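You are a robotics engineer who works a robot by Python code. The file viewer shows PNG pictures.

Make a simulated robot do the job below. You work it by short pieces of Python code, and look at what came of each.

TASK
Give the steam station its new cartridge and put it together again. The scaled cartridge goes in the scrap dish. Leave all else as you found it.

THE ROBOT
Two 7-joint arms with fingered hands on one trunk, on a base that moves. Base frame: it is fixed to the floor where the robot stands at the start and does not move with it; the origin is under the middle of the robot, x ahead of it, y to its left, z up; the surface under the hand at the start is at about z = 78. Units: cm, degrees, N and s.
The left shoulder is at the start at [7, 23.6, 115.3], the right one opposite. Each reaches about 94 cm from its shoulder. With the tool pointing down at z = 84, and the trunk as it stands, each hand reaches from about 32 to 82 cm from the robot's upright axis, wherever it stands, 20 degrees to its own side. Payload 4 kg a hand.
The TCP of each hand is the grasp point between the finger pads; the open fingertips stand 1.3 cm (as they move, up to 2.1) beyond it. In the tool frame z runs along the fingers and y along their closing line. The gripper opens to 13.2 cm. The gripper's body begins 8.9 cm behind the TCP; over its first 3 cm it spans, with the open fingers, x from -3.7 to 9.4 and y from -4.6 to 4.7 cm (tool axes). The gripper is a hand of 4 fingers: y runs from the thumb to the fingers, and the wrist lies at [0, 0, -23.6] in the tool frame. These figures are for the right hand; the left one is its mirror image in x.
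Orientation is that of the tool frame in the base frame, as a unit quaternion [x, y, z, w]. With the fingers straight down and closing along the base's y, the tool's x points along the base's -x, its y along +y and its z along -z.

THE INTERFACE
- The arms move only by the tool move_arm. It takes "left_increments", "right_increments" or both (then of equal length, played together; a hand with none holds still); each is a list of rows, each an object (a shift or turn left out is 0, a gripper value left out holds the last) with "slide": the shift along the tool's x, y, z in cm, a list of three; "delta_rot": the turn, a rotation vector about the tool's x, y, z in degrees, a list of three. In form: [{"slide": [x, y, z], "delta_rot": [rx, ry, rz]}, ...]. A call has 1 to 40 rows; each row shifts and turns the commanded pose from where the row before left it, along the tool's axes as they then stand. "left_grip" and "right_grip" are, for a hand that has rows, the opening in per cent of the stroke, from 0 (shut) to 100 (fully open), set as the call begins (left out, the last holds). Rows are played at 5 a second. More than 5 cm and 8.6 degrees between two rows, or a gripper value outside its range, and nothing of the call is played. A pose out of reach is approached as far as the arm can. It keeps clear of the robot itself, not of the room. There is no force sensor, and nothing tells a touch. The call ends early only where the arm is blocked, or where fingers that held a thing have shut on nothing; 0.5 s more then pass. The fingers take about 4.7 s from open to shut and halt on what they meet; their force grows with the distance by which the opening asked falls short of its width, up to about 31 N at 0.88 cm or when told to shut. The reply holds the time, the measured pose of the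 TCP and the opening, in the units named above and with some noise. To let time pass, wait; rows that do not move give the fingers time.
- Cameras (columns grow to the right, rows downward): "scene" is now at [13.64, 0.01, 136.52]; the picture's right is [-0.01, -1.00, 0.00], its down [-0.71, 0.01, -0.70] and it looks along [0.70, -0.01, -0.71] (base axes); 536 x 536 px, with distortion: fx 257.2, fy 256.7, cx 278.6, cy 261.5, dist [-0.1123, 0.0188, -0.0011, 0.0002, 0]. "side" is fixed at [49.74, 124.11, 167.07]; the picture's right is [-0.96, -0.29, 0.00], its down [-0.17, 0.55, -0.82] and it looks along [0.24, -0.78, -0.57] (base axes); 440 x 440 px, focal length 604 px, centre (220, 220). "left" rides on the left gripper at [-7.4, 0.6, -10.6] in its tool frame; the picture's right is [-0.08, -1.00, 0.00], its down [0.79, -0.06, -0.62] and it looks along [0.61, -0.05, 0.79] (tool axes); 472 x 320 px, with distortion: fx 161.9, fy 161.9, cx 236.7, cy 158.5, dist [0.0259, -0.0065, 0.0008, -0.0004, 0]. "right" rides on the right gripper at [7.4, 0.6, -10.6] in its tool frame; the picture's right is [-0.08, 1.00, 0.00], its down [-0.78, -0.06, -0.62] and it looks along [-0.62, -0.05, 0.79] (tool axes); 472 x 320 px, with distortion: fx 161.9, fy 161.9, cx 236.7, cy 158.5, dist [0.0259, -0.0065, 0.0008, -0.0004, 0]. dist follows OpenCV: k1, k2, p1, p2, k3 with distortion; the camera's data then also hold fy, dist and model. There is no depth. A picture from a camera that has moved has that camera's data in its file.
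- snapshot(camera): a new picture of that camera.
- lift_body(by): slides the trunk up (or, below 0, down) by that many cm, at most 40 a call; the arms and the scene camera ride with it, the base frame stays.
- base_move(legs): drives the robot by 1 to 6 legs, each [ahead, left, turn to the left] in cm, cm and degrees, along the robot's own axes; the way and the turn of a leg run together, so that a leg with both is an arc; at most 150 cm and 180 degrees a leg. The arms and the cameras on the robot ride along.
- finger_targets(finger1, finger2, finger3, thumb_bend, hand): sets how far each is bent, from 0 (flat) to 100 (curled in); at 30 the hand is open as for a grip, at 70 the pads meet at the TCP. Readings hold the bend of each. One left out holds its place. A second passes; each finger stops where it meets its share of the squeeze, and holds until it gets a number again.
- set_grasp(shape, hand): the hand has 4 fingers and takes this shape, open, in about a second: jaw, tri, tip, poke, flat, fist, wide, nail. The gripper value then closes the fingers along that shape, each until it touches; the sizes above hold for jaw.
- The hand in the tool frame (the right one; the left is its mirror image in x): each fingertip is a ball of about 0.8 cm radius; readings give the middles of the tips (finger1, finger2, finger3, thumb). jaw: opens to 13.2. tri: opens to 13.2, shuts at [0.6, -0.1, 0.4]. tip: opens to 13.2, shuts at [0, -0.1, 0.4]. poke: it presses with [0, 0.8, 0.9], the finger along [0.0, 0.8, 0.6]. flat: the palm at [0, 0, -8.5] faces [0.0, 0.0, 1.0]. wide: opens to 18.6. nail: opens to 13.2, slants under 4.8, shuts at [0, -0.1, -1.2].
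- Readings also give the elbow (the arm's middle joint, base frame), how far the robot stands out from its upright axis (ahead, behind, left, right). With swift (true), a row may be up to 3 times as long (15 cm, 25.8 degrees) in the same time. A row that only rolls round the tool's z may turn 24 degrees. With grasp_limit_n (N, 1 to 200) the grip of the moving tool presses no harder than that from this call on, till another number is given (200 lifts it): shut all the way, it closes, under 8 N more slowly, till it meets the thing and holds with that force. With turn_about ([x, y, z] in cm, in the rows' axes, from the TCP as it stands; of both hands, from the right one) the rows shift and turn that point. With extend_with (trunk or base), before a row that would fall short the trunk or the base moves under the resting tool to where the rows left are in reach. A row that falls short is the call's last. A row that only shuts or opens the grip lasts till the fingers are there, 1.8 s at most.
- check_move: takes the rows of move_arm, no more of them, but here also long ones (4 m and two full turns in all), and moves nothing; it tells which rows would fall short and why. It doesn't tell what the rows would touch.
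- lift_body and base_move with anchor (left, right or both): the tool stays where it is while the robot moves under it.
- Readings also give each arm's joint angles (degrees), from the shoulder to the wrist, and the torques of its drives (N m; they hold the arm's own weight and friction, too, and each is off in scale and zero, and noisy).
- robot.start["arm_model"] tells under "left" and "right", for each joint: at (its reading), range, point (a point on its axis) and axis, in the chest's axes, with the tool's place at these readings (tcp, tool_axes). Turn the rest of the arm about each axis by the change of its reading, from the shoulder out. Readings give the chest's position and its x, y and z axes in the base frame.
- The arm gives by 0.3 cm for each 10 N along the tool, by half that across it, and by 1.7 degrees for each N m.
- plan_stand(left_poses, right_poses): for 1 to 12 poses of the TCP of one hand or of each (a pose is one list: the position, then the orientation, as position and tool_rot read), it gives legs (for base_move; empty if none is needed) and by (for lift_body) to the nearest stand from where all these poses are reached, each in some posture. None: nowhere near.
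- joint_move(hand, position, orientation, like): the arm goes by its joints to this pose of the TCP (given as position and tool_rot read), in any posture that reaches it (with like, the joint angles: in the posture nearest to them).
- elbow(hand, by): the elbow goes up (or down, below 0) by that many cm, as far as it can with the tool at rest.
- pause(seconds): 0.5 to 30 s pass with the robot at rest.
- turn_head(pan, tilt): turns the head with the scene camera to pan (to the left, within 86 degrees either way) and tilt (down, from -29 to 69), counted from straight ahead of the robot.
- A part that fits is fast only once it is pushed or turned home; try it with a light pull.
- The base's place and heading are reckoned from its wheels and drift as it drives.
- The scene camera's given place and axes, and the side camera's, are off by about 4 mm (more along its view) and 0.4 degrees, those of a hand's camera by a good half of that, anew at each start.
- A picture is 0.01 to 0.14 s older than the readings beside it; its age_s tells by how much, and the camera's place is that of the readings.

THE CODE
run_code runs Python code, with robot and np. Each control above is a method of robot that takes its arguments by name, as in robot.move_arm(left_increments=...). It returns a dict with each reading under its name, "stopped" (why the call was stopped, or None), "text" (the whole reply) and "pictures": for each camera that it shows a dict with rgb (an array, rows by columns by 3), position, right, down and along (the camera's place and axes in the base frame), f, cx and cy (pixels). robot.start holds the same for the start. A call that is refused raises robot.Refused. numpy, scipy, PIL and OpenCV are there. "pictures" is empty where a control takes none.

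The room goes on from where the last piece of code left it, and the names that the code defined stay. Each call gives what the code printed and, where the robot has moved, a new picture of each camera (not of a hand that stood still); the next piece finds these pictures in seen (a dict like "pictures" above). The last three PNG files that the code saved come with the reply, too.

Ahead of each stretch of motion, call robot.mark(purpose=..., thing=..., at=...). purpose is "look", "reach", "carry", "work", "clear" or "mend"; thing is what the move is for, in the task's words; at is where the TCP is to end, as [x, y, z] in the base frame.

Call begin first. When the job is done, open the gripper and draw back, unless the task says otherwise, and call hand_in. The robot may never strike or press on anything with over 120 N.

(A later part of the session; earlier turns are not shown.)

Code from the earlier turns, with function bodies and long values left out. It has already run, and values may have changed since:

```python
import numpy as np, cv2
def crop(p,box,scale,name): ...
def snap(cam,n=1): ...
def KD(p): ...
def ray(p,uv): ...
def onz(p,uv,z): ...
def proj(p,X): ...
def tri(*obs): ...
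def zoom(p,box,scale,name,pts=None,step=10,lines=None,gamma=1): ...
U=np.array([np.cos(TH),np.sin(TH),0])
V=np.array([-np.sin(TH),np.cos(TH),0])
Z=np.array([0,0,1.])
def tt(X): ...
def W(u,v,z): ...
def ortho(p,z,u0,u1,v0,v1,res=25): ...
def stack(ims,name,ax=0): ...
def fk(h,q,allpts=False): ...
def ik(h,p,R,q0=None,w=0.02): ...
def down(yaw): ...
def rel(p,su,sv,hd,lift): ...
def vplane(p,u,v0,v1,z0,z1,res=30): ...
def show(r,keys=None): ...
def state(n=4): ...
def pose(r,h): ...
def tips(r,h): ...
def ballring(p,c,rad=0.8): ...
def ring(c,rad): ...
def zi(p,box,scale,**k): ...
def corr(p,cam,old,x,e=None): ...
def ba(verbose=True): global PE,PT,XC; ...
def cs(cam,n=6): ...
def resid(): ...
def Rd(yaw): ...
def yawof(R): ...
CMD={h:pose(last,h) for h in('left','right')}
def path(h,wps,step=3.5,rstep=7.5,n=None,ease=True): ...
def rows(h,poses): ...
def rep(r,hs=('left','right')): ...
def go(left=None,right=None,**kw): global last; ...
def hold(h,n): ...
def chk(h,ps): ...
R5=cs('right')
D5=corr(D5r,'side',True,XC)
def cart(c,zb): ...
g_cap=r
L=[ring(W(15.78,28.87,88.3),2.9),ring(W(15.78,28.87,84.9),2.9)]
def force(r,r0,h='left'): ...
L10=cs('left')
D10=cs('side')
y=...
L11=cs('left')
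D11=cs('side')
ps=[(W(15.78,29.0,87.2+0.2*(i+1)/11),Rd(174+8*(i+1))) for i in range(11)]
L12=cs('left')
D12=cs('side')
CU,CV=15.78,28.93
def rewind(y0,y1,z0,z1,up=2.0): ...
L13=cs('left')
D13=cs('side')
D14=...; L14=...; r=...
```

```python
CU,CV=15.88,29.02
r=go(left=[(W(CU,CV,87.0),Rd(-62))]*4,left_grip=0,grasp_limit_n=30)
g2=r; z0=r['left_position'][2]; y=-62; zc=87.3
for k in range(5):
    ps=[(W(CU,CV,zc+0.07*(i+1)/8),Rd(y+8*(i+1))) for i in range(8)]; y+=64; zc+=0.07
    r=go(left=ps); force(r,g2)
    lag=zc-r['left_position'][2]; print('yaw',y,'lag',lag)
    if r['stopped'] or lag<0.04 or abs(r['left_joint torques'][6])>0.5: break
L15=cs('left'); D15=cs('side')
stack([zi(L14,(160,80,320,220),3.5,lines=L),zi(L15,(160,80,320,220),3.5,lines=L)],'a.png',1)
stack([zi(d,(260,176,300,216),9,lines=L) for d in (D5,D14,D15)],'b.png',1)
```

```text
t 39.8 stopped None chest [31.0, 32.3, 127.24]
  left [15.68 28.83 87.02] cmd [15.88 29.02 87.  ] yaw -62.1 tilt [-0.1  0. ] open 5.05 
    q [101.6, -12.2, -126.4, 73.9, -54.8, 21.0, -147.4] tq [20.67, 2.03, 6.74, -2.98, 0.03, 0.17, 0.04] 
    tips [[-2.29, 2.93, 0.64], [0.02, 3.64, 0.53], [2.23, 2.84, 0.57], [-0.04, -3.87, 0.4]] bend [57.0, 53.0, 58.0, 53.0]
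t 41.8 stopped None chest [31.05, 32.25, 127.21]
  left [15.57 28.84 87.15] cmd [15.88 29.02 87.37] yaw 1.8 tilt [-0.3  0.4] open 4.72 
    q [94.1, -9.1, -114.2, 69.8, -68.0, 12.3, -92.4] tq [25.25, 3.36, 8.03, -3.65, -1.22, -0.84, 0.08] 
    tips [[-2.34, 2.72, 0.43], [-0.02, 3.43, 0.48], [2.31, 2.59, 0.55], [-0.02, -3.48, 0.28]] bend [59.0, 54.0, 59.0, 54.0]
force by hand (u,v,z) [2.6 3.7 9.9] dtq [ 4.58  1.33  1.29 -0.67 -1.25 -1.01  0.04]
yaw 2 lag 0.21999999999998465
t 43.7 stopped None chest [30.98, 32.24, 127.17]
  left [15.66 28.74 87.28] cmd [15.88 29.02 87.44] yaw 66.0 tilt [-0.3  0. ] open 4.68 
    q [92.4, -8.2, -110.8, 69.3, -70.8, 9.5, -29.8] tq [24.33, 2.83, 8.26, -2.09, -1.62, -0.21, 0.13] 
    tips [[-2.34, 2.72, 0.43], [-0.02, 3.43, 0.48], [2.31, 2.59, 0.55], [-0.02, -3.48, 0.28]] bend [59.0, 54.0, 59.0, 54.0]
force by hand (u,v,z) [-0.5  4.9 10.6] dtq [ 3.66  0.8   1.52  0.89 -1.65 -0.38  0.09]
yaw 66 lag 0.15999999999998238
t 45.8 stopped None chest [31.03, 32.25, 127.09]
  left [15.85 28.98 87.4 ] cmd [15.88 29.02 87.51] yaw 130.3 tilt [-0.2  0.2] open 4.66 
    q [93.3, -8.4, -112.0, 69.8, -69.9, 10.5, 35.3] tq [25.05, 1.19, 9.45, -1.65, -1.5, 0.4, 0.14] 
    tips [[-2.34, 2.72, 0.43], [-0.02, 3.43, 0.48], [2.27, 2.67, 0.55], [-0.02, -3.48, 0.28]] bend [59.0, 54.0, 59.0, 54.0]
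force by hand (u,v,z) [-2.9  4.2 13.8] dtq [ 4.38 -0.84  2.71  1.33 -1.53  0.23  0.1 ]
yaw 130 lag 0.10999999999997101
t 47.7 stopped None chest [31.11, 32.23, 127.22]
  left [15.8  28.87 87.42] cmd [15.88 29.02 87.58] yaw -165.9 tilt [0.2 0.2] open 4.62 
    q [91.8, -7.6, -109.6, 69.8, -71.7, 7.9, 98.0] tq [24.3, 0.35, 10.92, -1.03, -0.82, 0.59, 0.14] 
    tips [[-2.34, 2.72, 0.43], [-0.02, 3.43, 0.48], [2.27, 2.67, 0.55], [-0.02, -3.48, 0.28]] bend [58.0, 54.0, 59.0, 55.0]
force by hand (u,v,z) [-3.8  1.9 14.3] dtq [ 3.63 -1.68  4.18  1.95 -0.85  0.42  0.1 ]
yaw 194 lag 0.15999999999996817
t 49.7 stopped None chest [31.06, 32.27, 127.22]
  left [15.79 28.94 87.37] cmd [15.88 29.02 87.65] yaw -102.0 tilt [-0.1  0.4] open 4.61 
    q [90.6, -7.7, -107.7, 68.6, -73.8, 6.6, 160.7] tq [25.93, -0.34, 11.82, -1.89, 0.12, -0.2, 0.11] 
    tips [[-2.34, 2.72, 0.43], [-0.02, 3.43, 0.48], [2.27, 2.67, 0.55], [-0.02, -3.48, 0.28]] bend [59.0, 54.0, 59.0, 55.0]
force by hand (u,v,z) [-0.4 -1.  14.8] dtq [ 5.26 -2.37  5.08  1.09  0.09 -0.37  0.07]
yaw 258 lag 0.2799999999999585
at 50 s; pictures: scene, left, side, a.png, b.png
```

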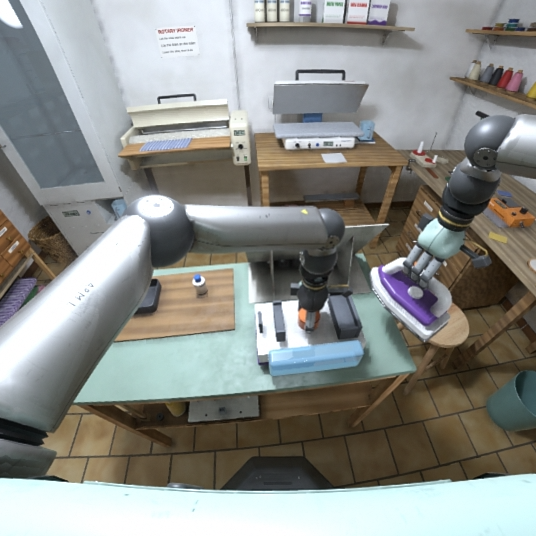

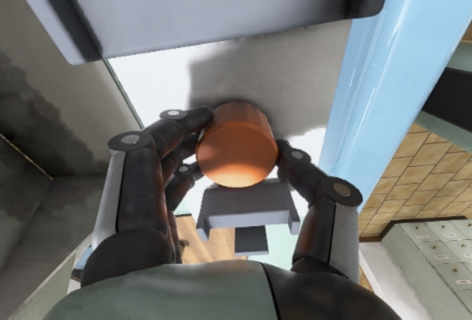

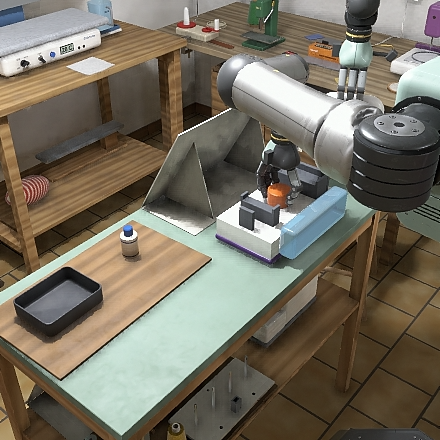

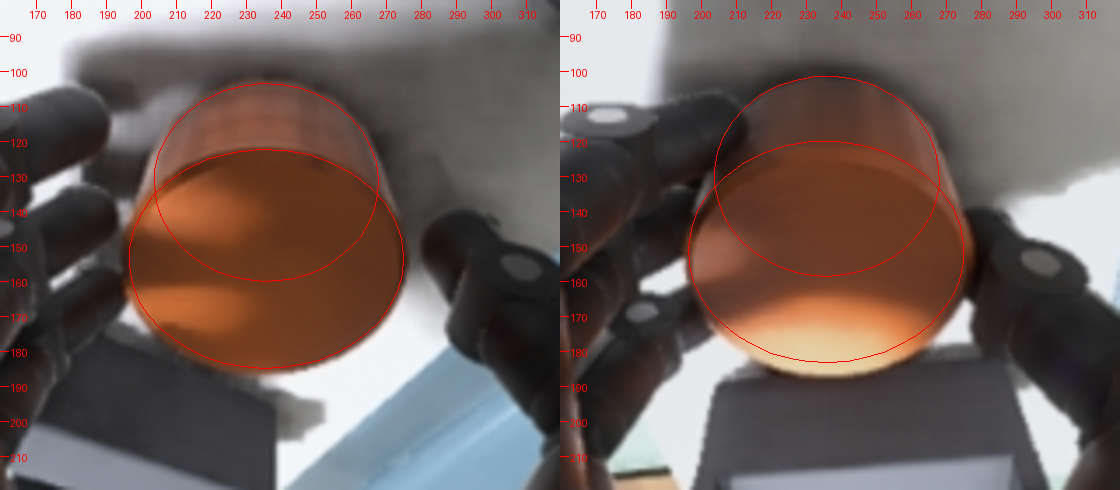

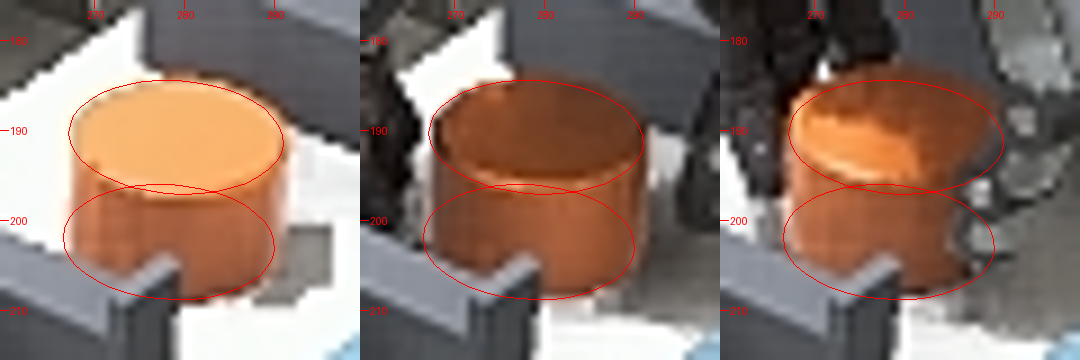

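```python
r=go(left=[(W(CU,CV,87.3),Rd(258))]*3,left_grip=53)
assert r['left_opening']>6.3
r=go(left=rewind(258,-62,87.3,87.2))
assert not r['stopped']
L16=cs('left'); D16=cs('side')
r=go(left=hold('left',1),left_grip=0,grasp_limit_n=30)
g3=r; y=-62; zc=87.6
for k in range(6):
    ps=[(W(CU,CV,zc+0.045*(i+1)/6),Rd(y+8.5*(i+1))) for i in range(6)]; y+=51; zc+=0.045
    r=go(left=ps); force(r,g3)
    lag=zc-r['left_position'][2]; print('yaw',y,'lag',lag)
    if r['stopped'] or lag<0.08 or abs(r['left_joint torques'][6])>0.5: break
L17=cs('left'); D17=cs('side')
stack([zi(L16,(160,80,320,220),3.5,lines=L),zi(L17,(160,80,320,220),3.5,lines=L)],'a.png',1)
stack([zi(d,(260,176,300,216),9,lines=L) for d in (D5,D16,D17)],'b.png',1)
```

```text
t 51.5 stopped None chest [30.98, 32.36, 127.3]
  left [15.8  28.99 87.39] cmd [15.88 29.02 87.3 ] yaw -102.2 tilt [-0.   0.5] open 7.05 
    q [90.5, -7.8, -107.7, 68.2, -73.8, 6.8, 160.3] tq [20.61, 0.4, 8.43, -0.96, -0.03, -0.19, 0.12] 
    tips [[-2.28, 4.26, 0.51], [0.01, 4.46, 0.63], [2.36, 4.36, 0.54], [-0.08, -4.5, 0.21]] bend [49.0, 48.0, 49.0, 49.0]
t 55.7 stopped None chest [30.98, 32.41, 127.3]
  left [15.81 28.99 87.34] cmd [15.88 29.02 87.2 ] yaw -62.2 tilt [-0.1  0. ] open 7.05 
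    q [103.2, -12.9, -128.4, 74.6, -52.5, 22.6, -145.9] tq [20.59, 2.47, 6.24, -3.62, -0.2, -0.11, 0.05] 
    tips [[-2.28, 4.26, 0.51], [0.01, 4.46, 0.63], [2.36, 4.36, 0.54], [-0.08, -4.5, 0.21]] bend [49.0, 48.0, 49.0, 49.0]
t 58.4 stopped None chest [30.99, 32.4, 127.29]
  left [15.65 29.05 87.3 ] cmd [15.88 29.02 87.2 ] yaw -62.1 tilt [-0.   0.3] open 4.72 
    q [103.2, -13.0, -128.4, 74.7, -52.6, 22.5, -145.7] tq [21.68, 1.89, 8.04, -5.18, 0.82, -0.5, 0.09] 
    tips [[-2.3, 2.64, 0.54], [-0.08, 3.58, 0.51], [2.34, 2.26, 0.48], [0.02, -3.58, 0.3]] bend [59.0, 54.0, 61.0, 53.0]
t 60.0 stopped None chest [30.98, 32.39, 127.3]
  left [15.54 28.88 87.35] cmd [15.88 29.02 87.64] yaw -11.4 tilt [-0.3  0.2] open 4.71 
    q [97.2, -9.7, -118.3, 72.2, -63.6, 15.5, -102.2] tq [26.51, 1.96, 10.25, -4.94, 0.07, -0.85, 0.12] 
    tips [[-2.26, 2.68, 0.48], [-0.08, 3.58, 0.51], [2.34, 2.26, 0.48], [0.02, -3.58, 0.3]] bend [59.0, 54.0, 61.0, 53.0]
force by hand (u,v,z) [ 0.1  2.1 10.7] dtq [ 4.83  0.07  2.21  0.24 -0.75 -0.35  0.03]
yaw -11 lag 0.2950000000000017
t 61.5 stopped None chest [30.89, 32.2, 127.11]
  left [15.59 28.82 87.45] cmd [15.88 29.02 87.69] yaw 39.8 tilt [-0.1  0.4] open 4.68 
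    q [93.0, -8.3, -111.4, 70.1, -70.4, 9.9, -55.1] tq [27.85, 3.48, 10.1, -3.25, -1.05, -1.03, 0.12] 
    tips [[-2.4, 2.64, 0.4], [-0.08, 3.58, 0.51], [2.34, 2.26, 0.48], [0.02, -3.58, 0.3]] bend [59.0, 54.0, 61.0, 53.0]
force by hand (u,v,z) [-0.6  5.6 14.3] dtq [ 6.17  1.59  2.06  1.93 -1.87 -0.53  0.03]
yaw 40 lag 0.23999999999999488
t 63.1 stopped None chest [30.92, 32.19, 127.13]
  left [15.6  28.59 87.45] cmd [15.88 29.02 87.74] yaw 90.6 tilt [-0.4 -0. ] open 4.68 
    q [93.2, -8.3, -111.8, 69.9, -69.7, 10.5, -4.4] tq [26.79, 3.69, 9.23, -2.94, -2.0, -0.36, 0.08] 
    tips [[-2.4, 2.64, 0.4], [-0.08, 3.58, 0.51], [2.34, 2.26, 0.48], [0.02, -3.58, 0.3]] bend [59.0, 54.0, 61.0, 53.0]
force by hand (u,v,z) [-3.2  8.6 14.7] dtq [ 5.11  1.8   1.19  2.24 -2.82  0.14 -0.01]
yaw 91 lag 0.2849999999999966
t 64.8 stopped None chest [31.19, 32.24, 128.16]
  left [15.93 28.69 87.58] cmd [15.88 29.02 87.78] yaw 141.9 tilt [-0.1  0.2] open 4.65 
    q [91.9, -8.4, -111.4, 69.0, -70.1, 9.1, 46.2] tq [26.33, 1.66, 10.09, -1.07, -2.04, 0.65, 0.08] 
    tips [[-2.28, 2.67, 0.52], [-0.08, 3.58, 0.51], [2.34, 2.26, 0.48], [0.02, -3.58, 0.3]] bend [59.0, 54.0, 61.0, 53.0]
force by hand (u,v,z) [-7.7  8.2 16.6] dtq [ 4.65 -0.23  2.05  4.11 -2.86  1.15 -0.01]
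yaw 142 lag 0.20000000000000284
t 66.4 stopped None chest [30.98, 32.47, 128.09]
  left [15.87 28.92 88.1 ] cmd [15.88 29.02 87.82] yaw -166.9 tilt [-0.3  0.5] open 4.67 
    q [92.3, -8.6, -111.2, 68.7, -70.8, 9.8, 97.0] tq [21.18, 0.03, 8.15, -1.62, -0.19, -0.05, 0.03] 
    tips [[-2.28, 2.67, 0.52], [-0.08, 3.58, 0.51], [2.34, 2.26, 0.48], [0.02, -3.58, 0.3]] bend [59.0, 54.0, 61.0, 53.0]
force by hand (u,v,z) [-4.1  2.5  1.5] dtq [-0.5  -1.86  0.11  3.56 -1.01  0.45 -0.06]
yaw 193 lag -0.2749999999999915
at 66 s; pictures: scene, left, side, a.png, b.png
```

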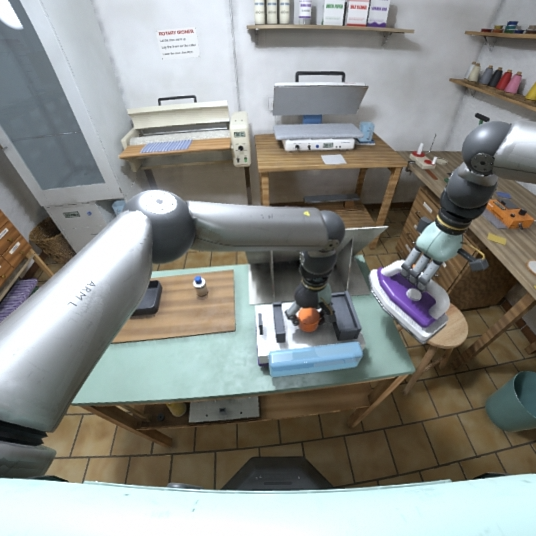

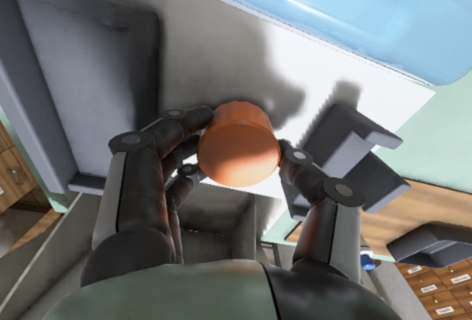

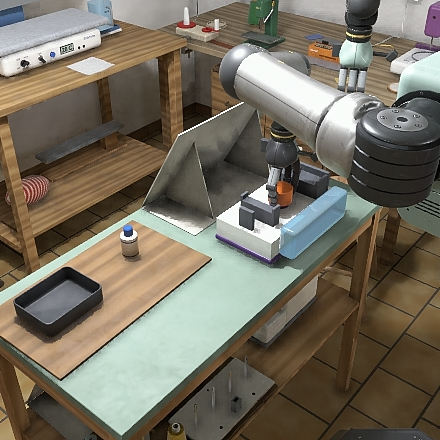

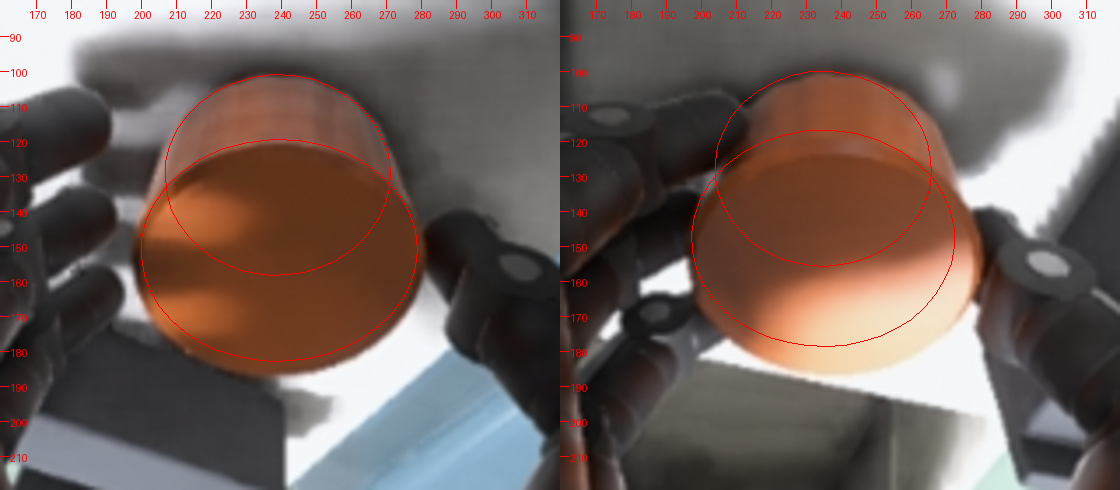

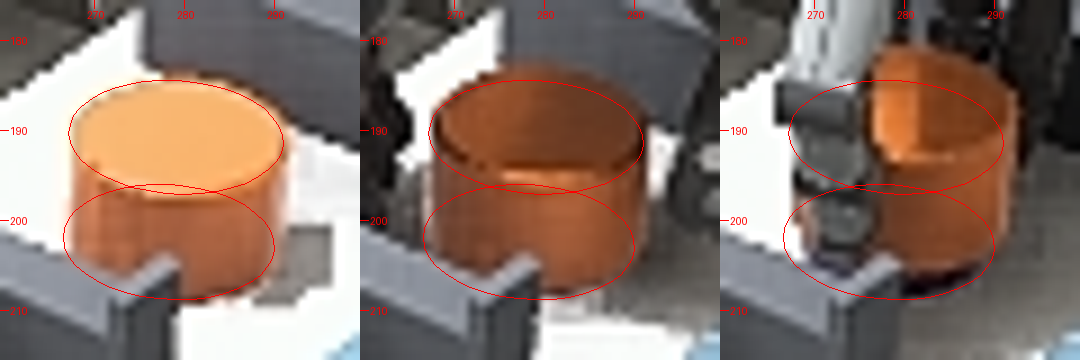

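```python
robot.mark(purpose='carry',thing='cap of the steam station',at=W(12.5,56,80.1).round(1).tolist())
ps=path('left',[((CU,CV,93.0),193)],step=1.3)
r=go(left=ps); force(r,g3)
L18=cs('left'); D18=cs('side'); S18=cs('scene'); R18=cs('right')
stack([zi(L17,(160,80,320,220),3.5,lines=L),zi(L18,(160,80,320,220),3.5,lines=L)],'a.png',1)
stack([zi(D18,(250,150,310,216),9),zi(S18,(280,280,340,346),9)],'b.png',1)
stack([zi(R5,(150,0,330,230),3),zi(R18,(150,0,330,230),3)],'c.png',1)
rep(r,['right'])
```

```text
t 68.0 stopped None chest [30.97, 32.37, 127.29]
  left [15.71 28.74 93.4 ] cmd [15.88 29.02 93.  ] yaw -167.2 tilt [-0.2  0.4] open 4.67 
    q [100.1, -7.5, -110.0, 73.2, -72.5, 15.6, 99.7] tq [21.15, 1.8, 8.1, -2.06, -0.23, -0.13, 0.1] 
    tips [[-2.28, 2.67, 0.52], [-0.08, 3.58, 0.51], [2.34, 2.26, 0.48], [0.02, -3.58, 0.3]] bend [59.0, 54.0, 61.0, 53.0]
force by hand (u,v,z) [-3.3  3.   0.9] dtq [-0.53 -0.09  0.06  3.12 -1.05  0.37  0.01]
t 68.0 stopped None chest [30.97, 32.37, 127.29]
  right [ 12.42   4.33 105.54] cmd [ 12.5   4.5 105.5] yaw 25.1 tilt [-0.2  0.1] open 2.27 
    q [130.8, 49.9, -130.6, 104.7, -76.4, 22.2, 17.7] tq [32.67, -4.93, 9.51, -3.76, -0.1, 0.01, 0.09] 
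    tips [[2.29, 1.75, 0.49], [-0.01, 1.8, 0.49], [-2.26, 1.8, 0.51], [-0.06, -2.09, 0.28]] bend [64.0, 64.0, 64.0, 63.0]
at 68 s; pictures: scene, left, side, a.png, b.png, c.png
```

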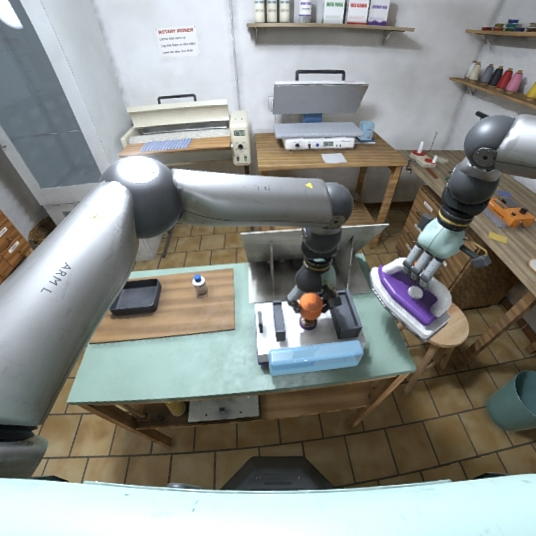

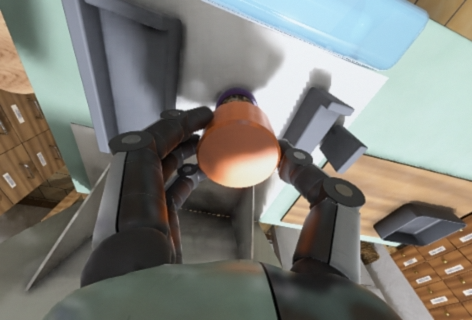

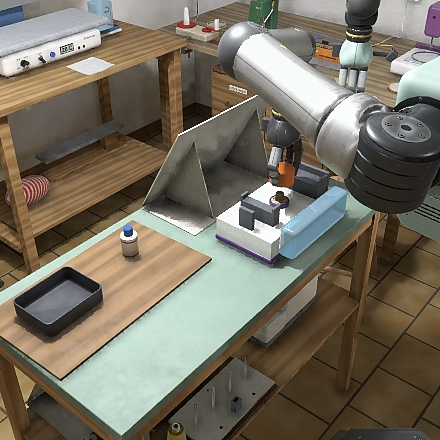

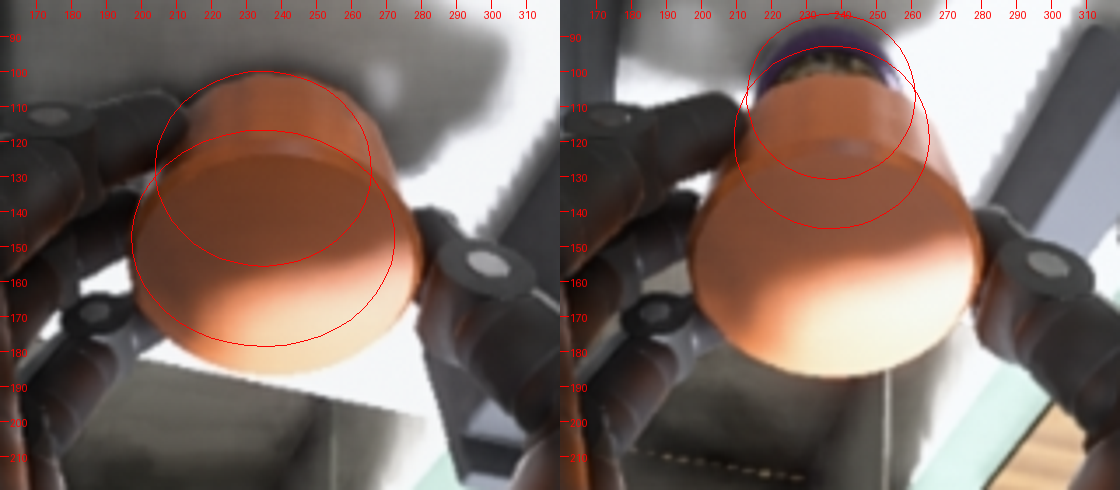

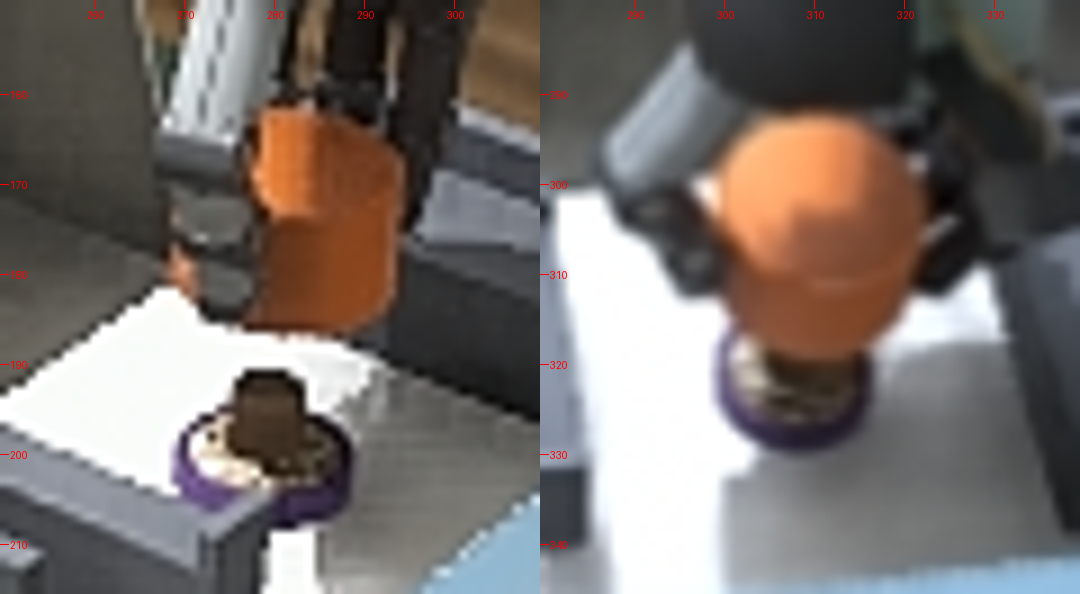

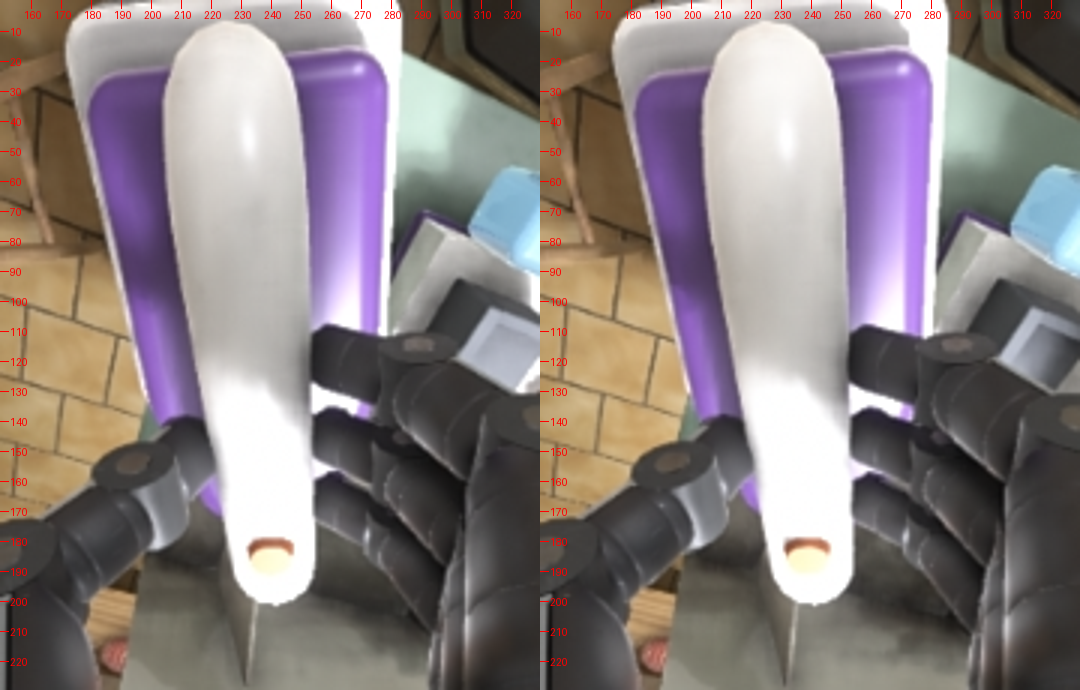

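```python
def resync(h,d): CMD[h]=(CMD[h][0]+d[0]*U+d[1]*V+d[2]*Z,CMD[h][1])
resync('left',(-0.13,-0.2,0.33))
ps=path('left',[((15,37,95),178),((13,52,93),150),((12.5,56,84),140),((12.5,56,80.1),140)],step=3.5)
r=go(left=ps); g_down=r
L19=cs('left'); D19=cs('side'); S19=cs('scene')
p=tt(r['left_position']); Lc=[ring(W(p[0],p[1],78.05),2.9)]
stack([zi(D19,tuple(int(x) for x in np.r_[proj(D19,W(*p))[0]-30,proj(D19,W(*p))[0]+30]),9,lines=Lc),zi(S19,tuple(int(x) for x in np.r_[proj(S19,W(*p))[0]-30,proj(S19,W(*p))[0]+30]),9,lines=Lc)],'a.png',1)
stack([zi(D19,(260,178,300,218),13,step=5),zi(S19,(288,300,328,340),13,step=5)],'b.png',1)
```

```text
t 71.6 stopped None chest [30.97, 32.51, 127.11]
  left [12.36 56.21 80.04] cmd [12.5 56.  80.1] yaw 140.2 tilt [-0.2  0.3] open 4.67 
    q [93.1, 31.9, -124.5, 105.8, -57.8, -6.1, 36.9] tq [18.6, -0.48, 7.65, 0.21, -0.07, -0.12, 0.06] 
    tips [[-2.28, 2.67, 0.52], [-0.08, 3.58, 0.51], [2.34, 2.26, 0.48], [0.02, -3.58, 0.3]] bend [59.0, 54.0, 61.0, 53.0]
at 72 s; pictures: scene, left, side, a.png, b.png
```

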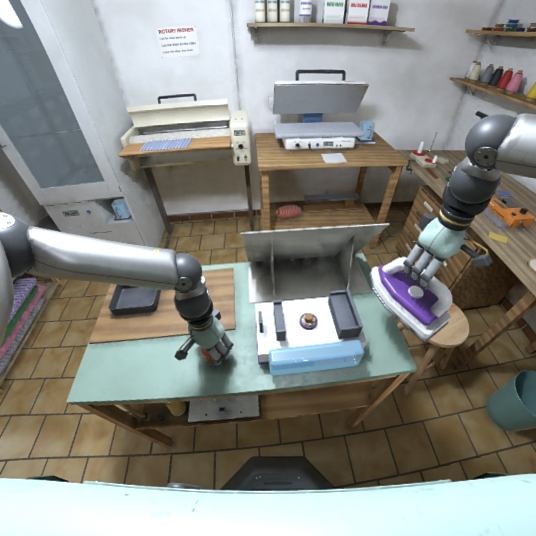

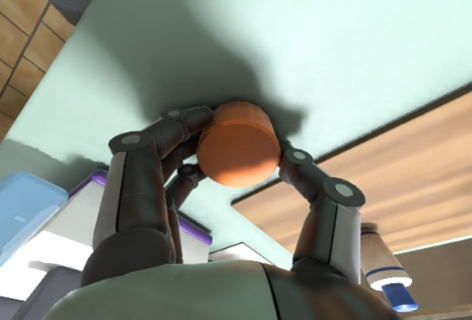

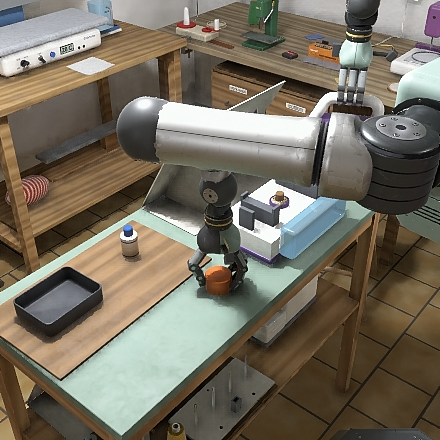

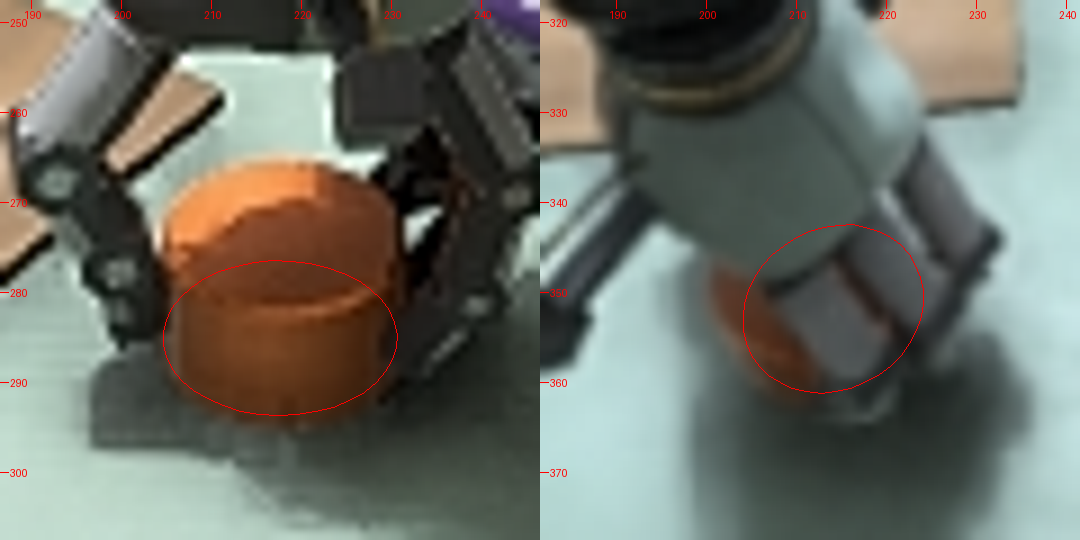

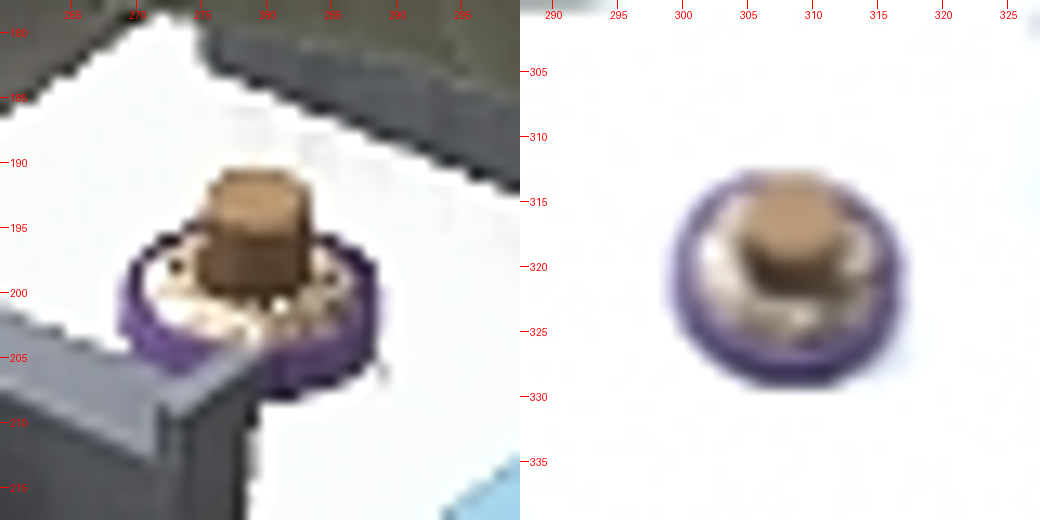

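```python
X,e=tri((S19,(308.6,316.2)),(D19,(279.3,192.8))); print('old knob top',tt(X),e)
robot.mark(purpose='clear',thing='cap of the steam station',at=W(12.7,54,92).round(1).tolist())
r=go(left=hold('left',1),left_grip=54)
L20=cs('left'); g_rel=r
assert r['left_opening']>6.5
r=go(left=path('left',[((12.5,56,85),140),((12.7,54,92),148)],step=3))
r=robot.set_grasp(shape='tip',hand='left'); last=r; rep(r,['left'])
L21=cs('left'); D21=cs('side'); S21=cs('scene')
stack([zi(L19,(160,80,320,220),3.5),zi(L20,(160,80,320,220),3.5)],'a.png',1)
zoom(D21,(150,170,300,310),7,'b.png')
```

```text
old knob top [15.61 28.88 87.72] [0.04, 0.04]
t 73.3 stopped None chest [30.97, 32.51, 127.11]
  left [12.36 56.2  80.06] cmd [12.5 56.  80.1] yaw 140.2 tilt [-0.2  0.3] open 7.27 
    q [93.2, 31.9, -124.5, 105.8, -57.8, -6.1, 36.9] tq [18.89, 0.13, 7.79, 0.7, -0.16, -0.08, 0.07] 
    tips [[-2.21, 4.42, 0.47], [0.05, 4.43, 0.47], [2.3, 4.31, 0.5], [-0.01, -4.59, 0.37]] bend [48.0, 48.0, 48.0, 48.0]
t 75.0 stopped None chest [30.97, 32.52, 127.27]
  left [12.61 54.   92.  ] cmd [12.7 54.  92. ] yaw 147.8 tilt [0.1 0.3] open 7.25 
    q [104.7, 33.1, -116.5, 113.8, -68.6, 3.6, 51.9] tq [17.97, -0.14, 8.26, -1.1, -0.11, -0.05, 0.02] 
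    tips [[-2.21, 4.42, 0.47], [0.05, 4.43, 0.47], [2.3, 4.31, 0.5], [-0.01, -4.59, 0.37]] bend [48.0, 48.0, 48.0, 48.0]
t 75.9 stopped None chest [30.97, 32.51, 127.27]
  left [12.59 54.01 91.97] cmd [12.7 54.  92. ] yaw 147.8 tilt [0.  0.3] open 13.17 
    q [104.7, 33.1, -116.5, 113.8, -68.5, 3.6, 51.8] tq [18.53, -0.38, 8.58, -0.99, -0.11, -0.05, 0.09] 
    tips [[-2.25, 9.51, -0.56], [0.05, 7.39, 0.56], [2.33, 9.55, -0.71], [0.02, -7.26, 0.53]] bend [9.0, 30.0, 8.0, 32.0]
at 76 s; pictures: scene, left, side, a.png, b.png
```

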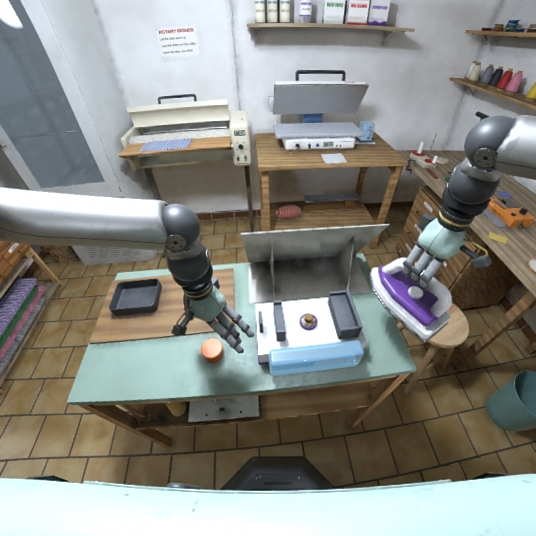

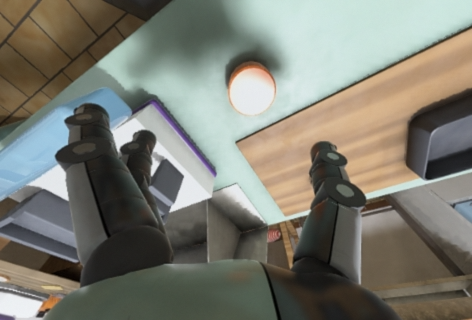

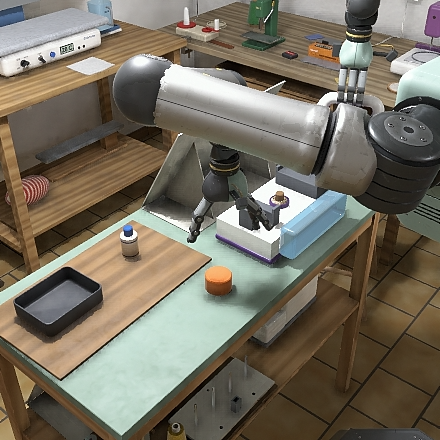

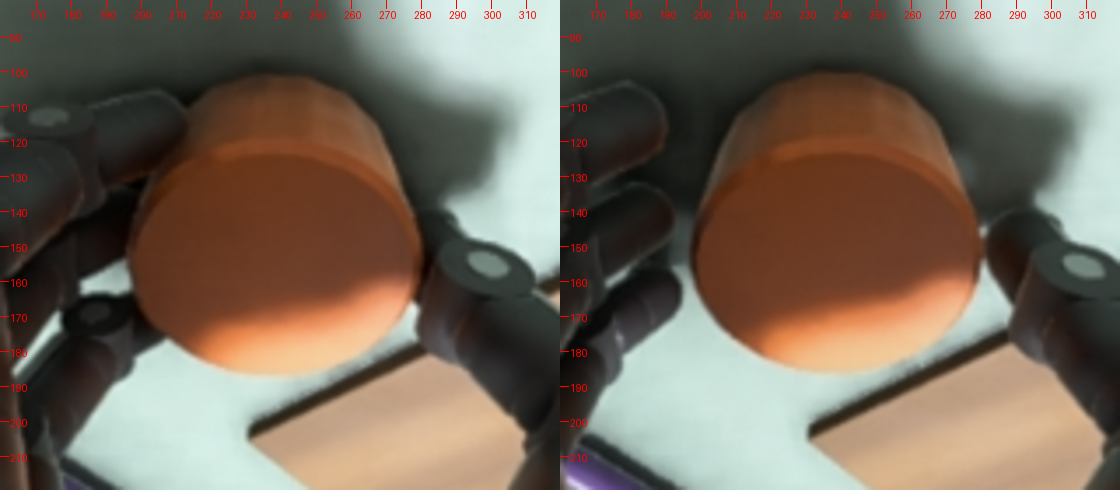

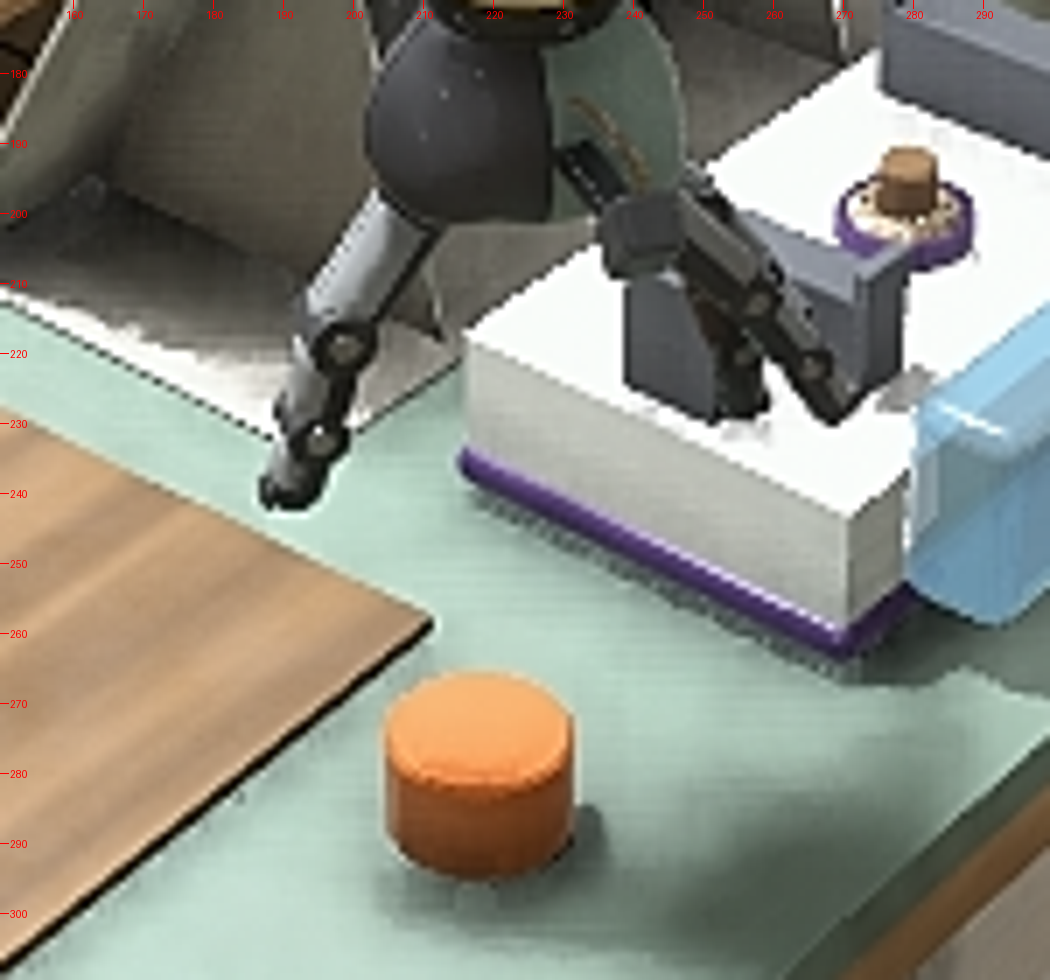

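```python
robot.mark(purpose='reach',thing='scaled cartridge',at=W(15.8,29.0,87.3).round(1).tolist())
ps=path('left',[((14,42,95),200),((15.7,30,94),248),((15.85,29.0,90.5),255)],step=3.5,rstep=8)
r=go(left=ps,left_grip=30)
L22=cs('left'); D22=cs('side'); S22=cs('scene')
Lk=[ring(W(15.75,28.87,z),rr) for z,rr in[(87.75,1.05),(85.75,1.05),(85.75,2.0),(85.7,2.45),(84.9,2.45)]]
zoom(L22,(190,70,290,180),9,'a.png',lines=Lk,step=5)
zoom(D22,(230,150,330,230),10,'b.png',step=5)
```

```text
t 79.4 stopped None chest [30.99, 32.42, 127.22]
  left [15.82 29.05 90.47] cmd [15.85 29.   90.5 ] yaw -105.0 tilt [0. 0.] open 4.1 
    q [95.9, -7.0, -109.6, 72.0, -72.2, 11.5, 160.4] tq [21.71, 1.32, 8.0, -1.55, 0.0, -0.21, 0.04] 
    tips [[-2.24, 10.29, -1.34], [0.04, 2.8, 0.47], [2.25, 10.39, -1.33], [0.02, -3.03, 0.28]] bend [1.0, 58.0, 1.0, 57.0]
at 79 s; pictures: scene, left, side, a.png, b.png
```

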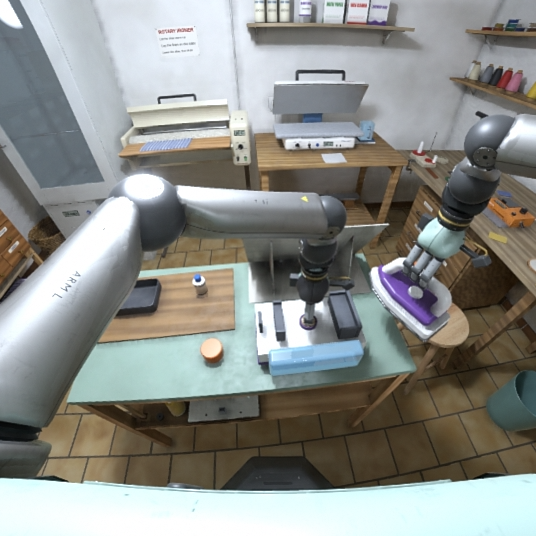

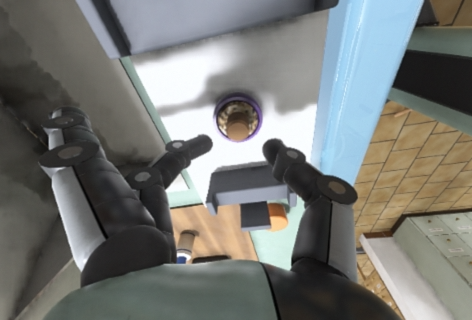

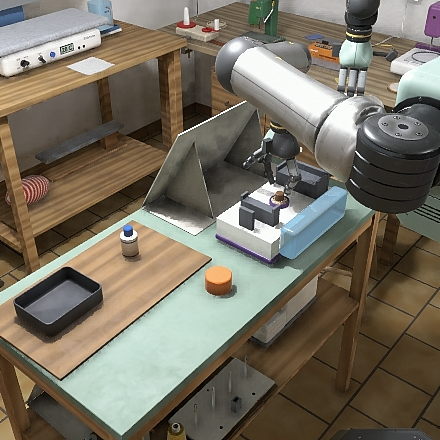

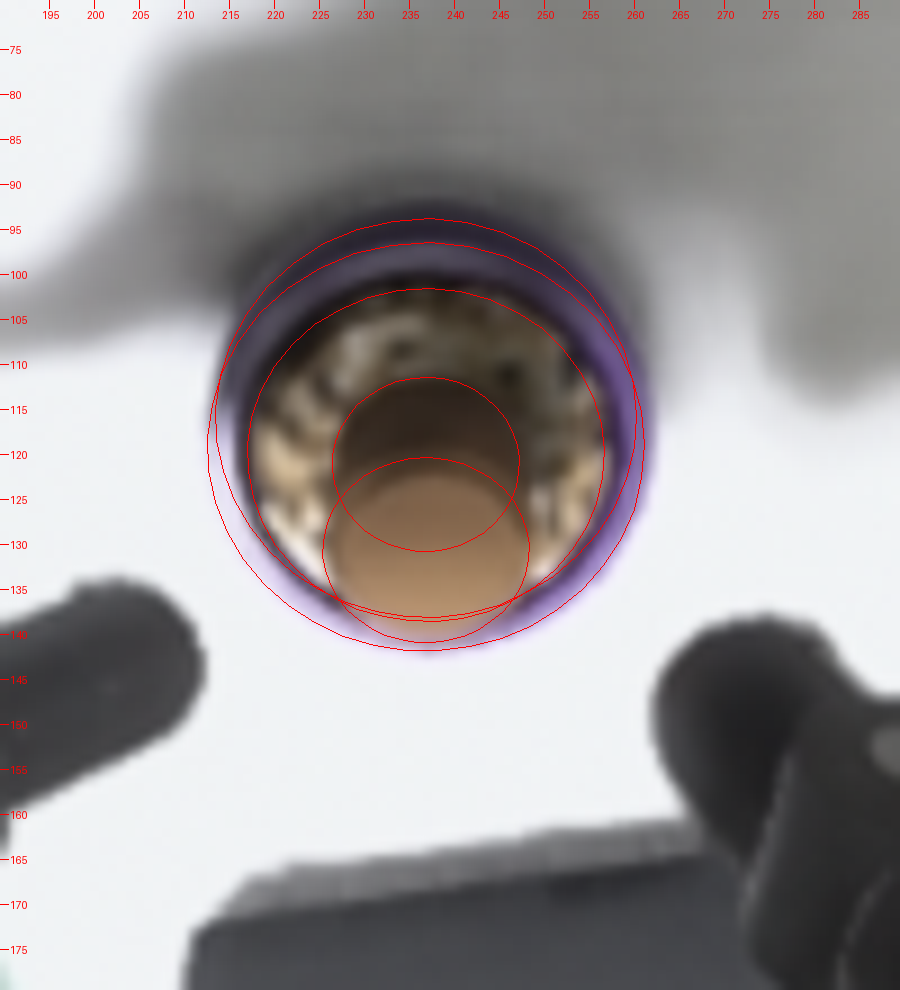

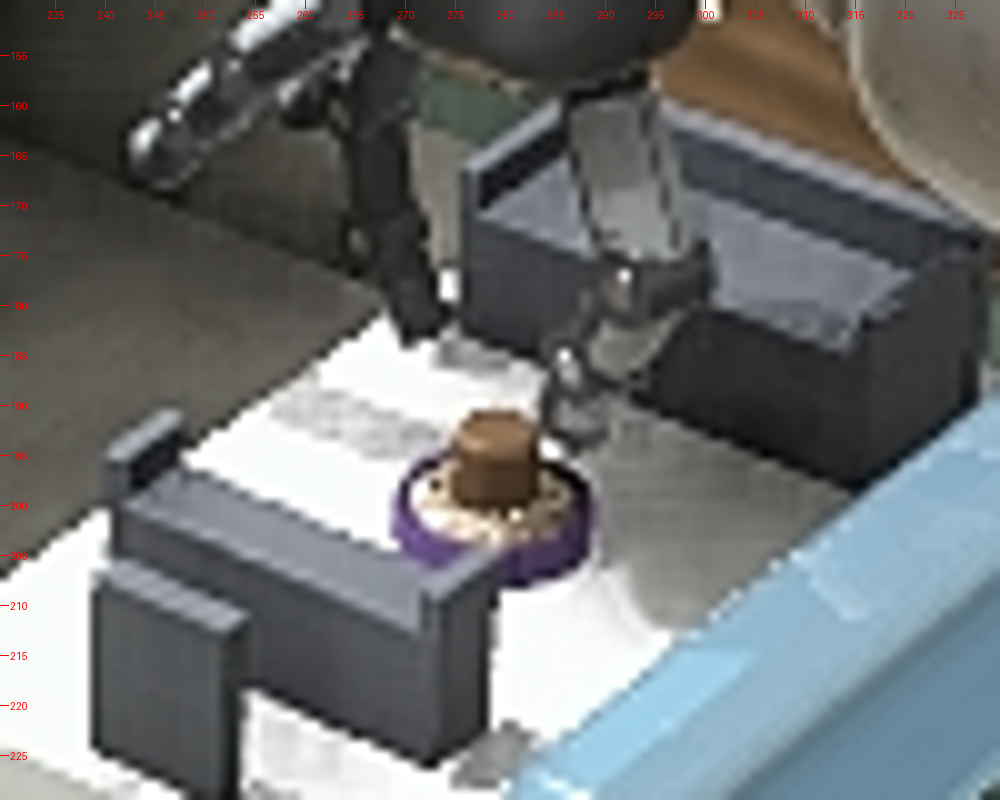

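```python
r=go(left=path('left',[((15.83,28.85,87.3),255)],step=1.4),left_grip=26)
L23=cs('left')
r=go(left=hold('left',1),left_grip=0,grasp_limit_n=30)
g_old=r; L24=cs('left'); D24=cs('side')
assert 1.6<r['left_opening']<2.5
robot.mark(purpose='work',thing='scaled cartridge',at=W(15.83,28.85,96).round(1).tolist())
r=go(left=path('left',[((15.83,28.85,88.3),255)],n=4,ease=False)); force(r,g_old)
L25=cs('left'); D25=cs('side')
stack([zi(p,(190,90,290,200),4,lines=Lk) for p in (L23,L24,L25)],'a.png',1)
stack([zi(p,(255,170,305,220),10) for p in (D24,D25)],'b.png',1)
```

```text
t 81.2 stopped None chest [30.88, 32.27, 127.65]
  left [15.82 28.97 87.26] cmd [15.83 28.85 87.3 ] yaw -105.1 tilt [-0.1  0.2] open 3.42 
    q [92.7, -8.5, -112.6, 69.3, -69.3, 10.4, 159.5] tq [20.7, 0.96, 8.17, -1.32, -0.09, -0.23, 0.1] 
    tips [[-2.27, 10.1, -1.07], [0.01, 2.5, 0.54], [2.26, 10.12, -1.01], [0.04, -2.63, 0.43]] bend [2.0, 60.0, 2.0, 60.0]
t 82.3 stopped None chest [30.88, 32.26, 127.65]
  left [15.87 28.96 87.3 ] cmd [15.83 28.85 87.3 ] yaw -105.1 tilt [0.1 0.2] open 2.95 
    q [92.8, -8.5, -112.6, 69.2, -69.3, 10.4, 159.5] tq [20.69, 0.53, 7.41, -0.82, -0.24, 0.05, 0.12] 
    tips [[-2.21, 9.9, -0.85], [-0.02, 2.43, 0.48], [2.36, 9.67, -0.69], [-0.05, -2.16, 0.32]] bend [4.0, 60.0, 6.0, 62.0]
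Traceback (most recent call last):
  File "code35", line 6, in <module>
    assert 1.6<r['left_opening']<2.5
           ^^^^^^^^^^^^^^^^^^^^^^^^^
AssertionError
at 82 s; pictures: scene, left, side
```

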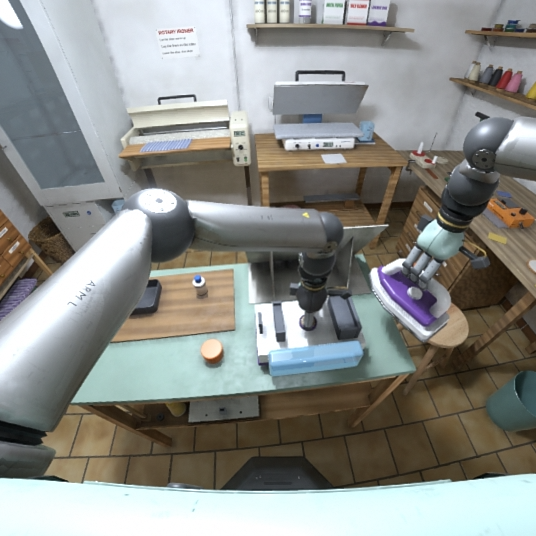

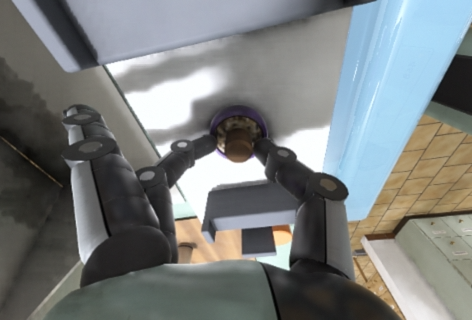

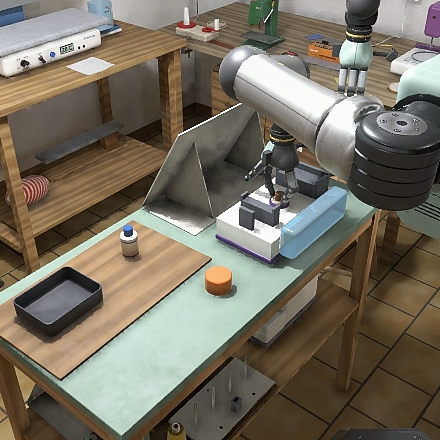

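```python
L24b=cs('left')
stack([zi(p,(180,90,300,200),4,gamma=.55) for p in (L23,L24,L24b)],'a.png',1)
stack([zi(D24,(255,170,305,220),11),zi(D24,(255,170,305,220),11,lines=[ballring(D24,c) for c in tips(r,'left')[[1,3]]]+Lk)],'b.png',1)
```

```text
at 82 s; pictures: a.png, b.png
```

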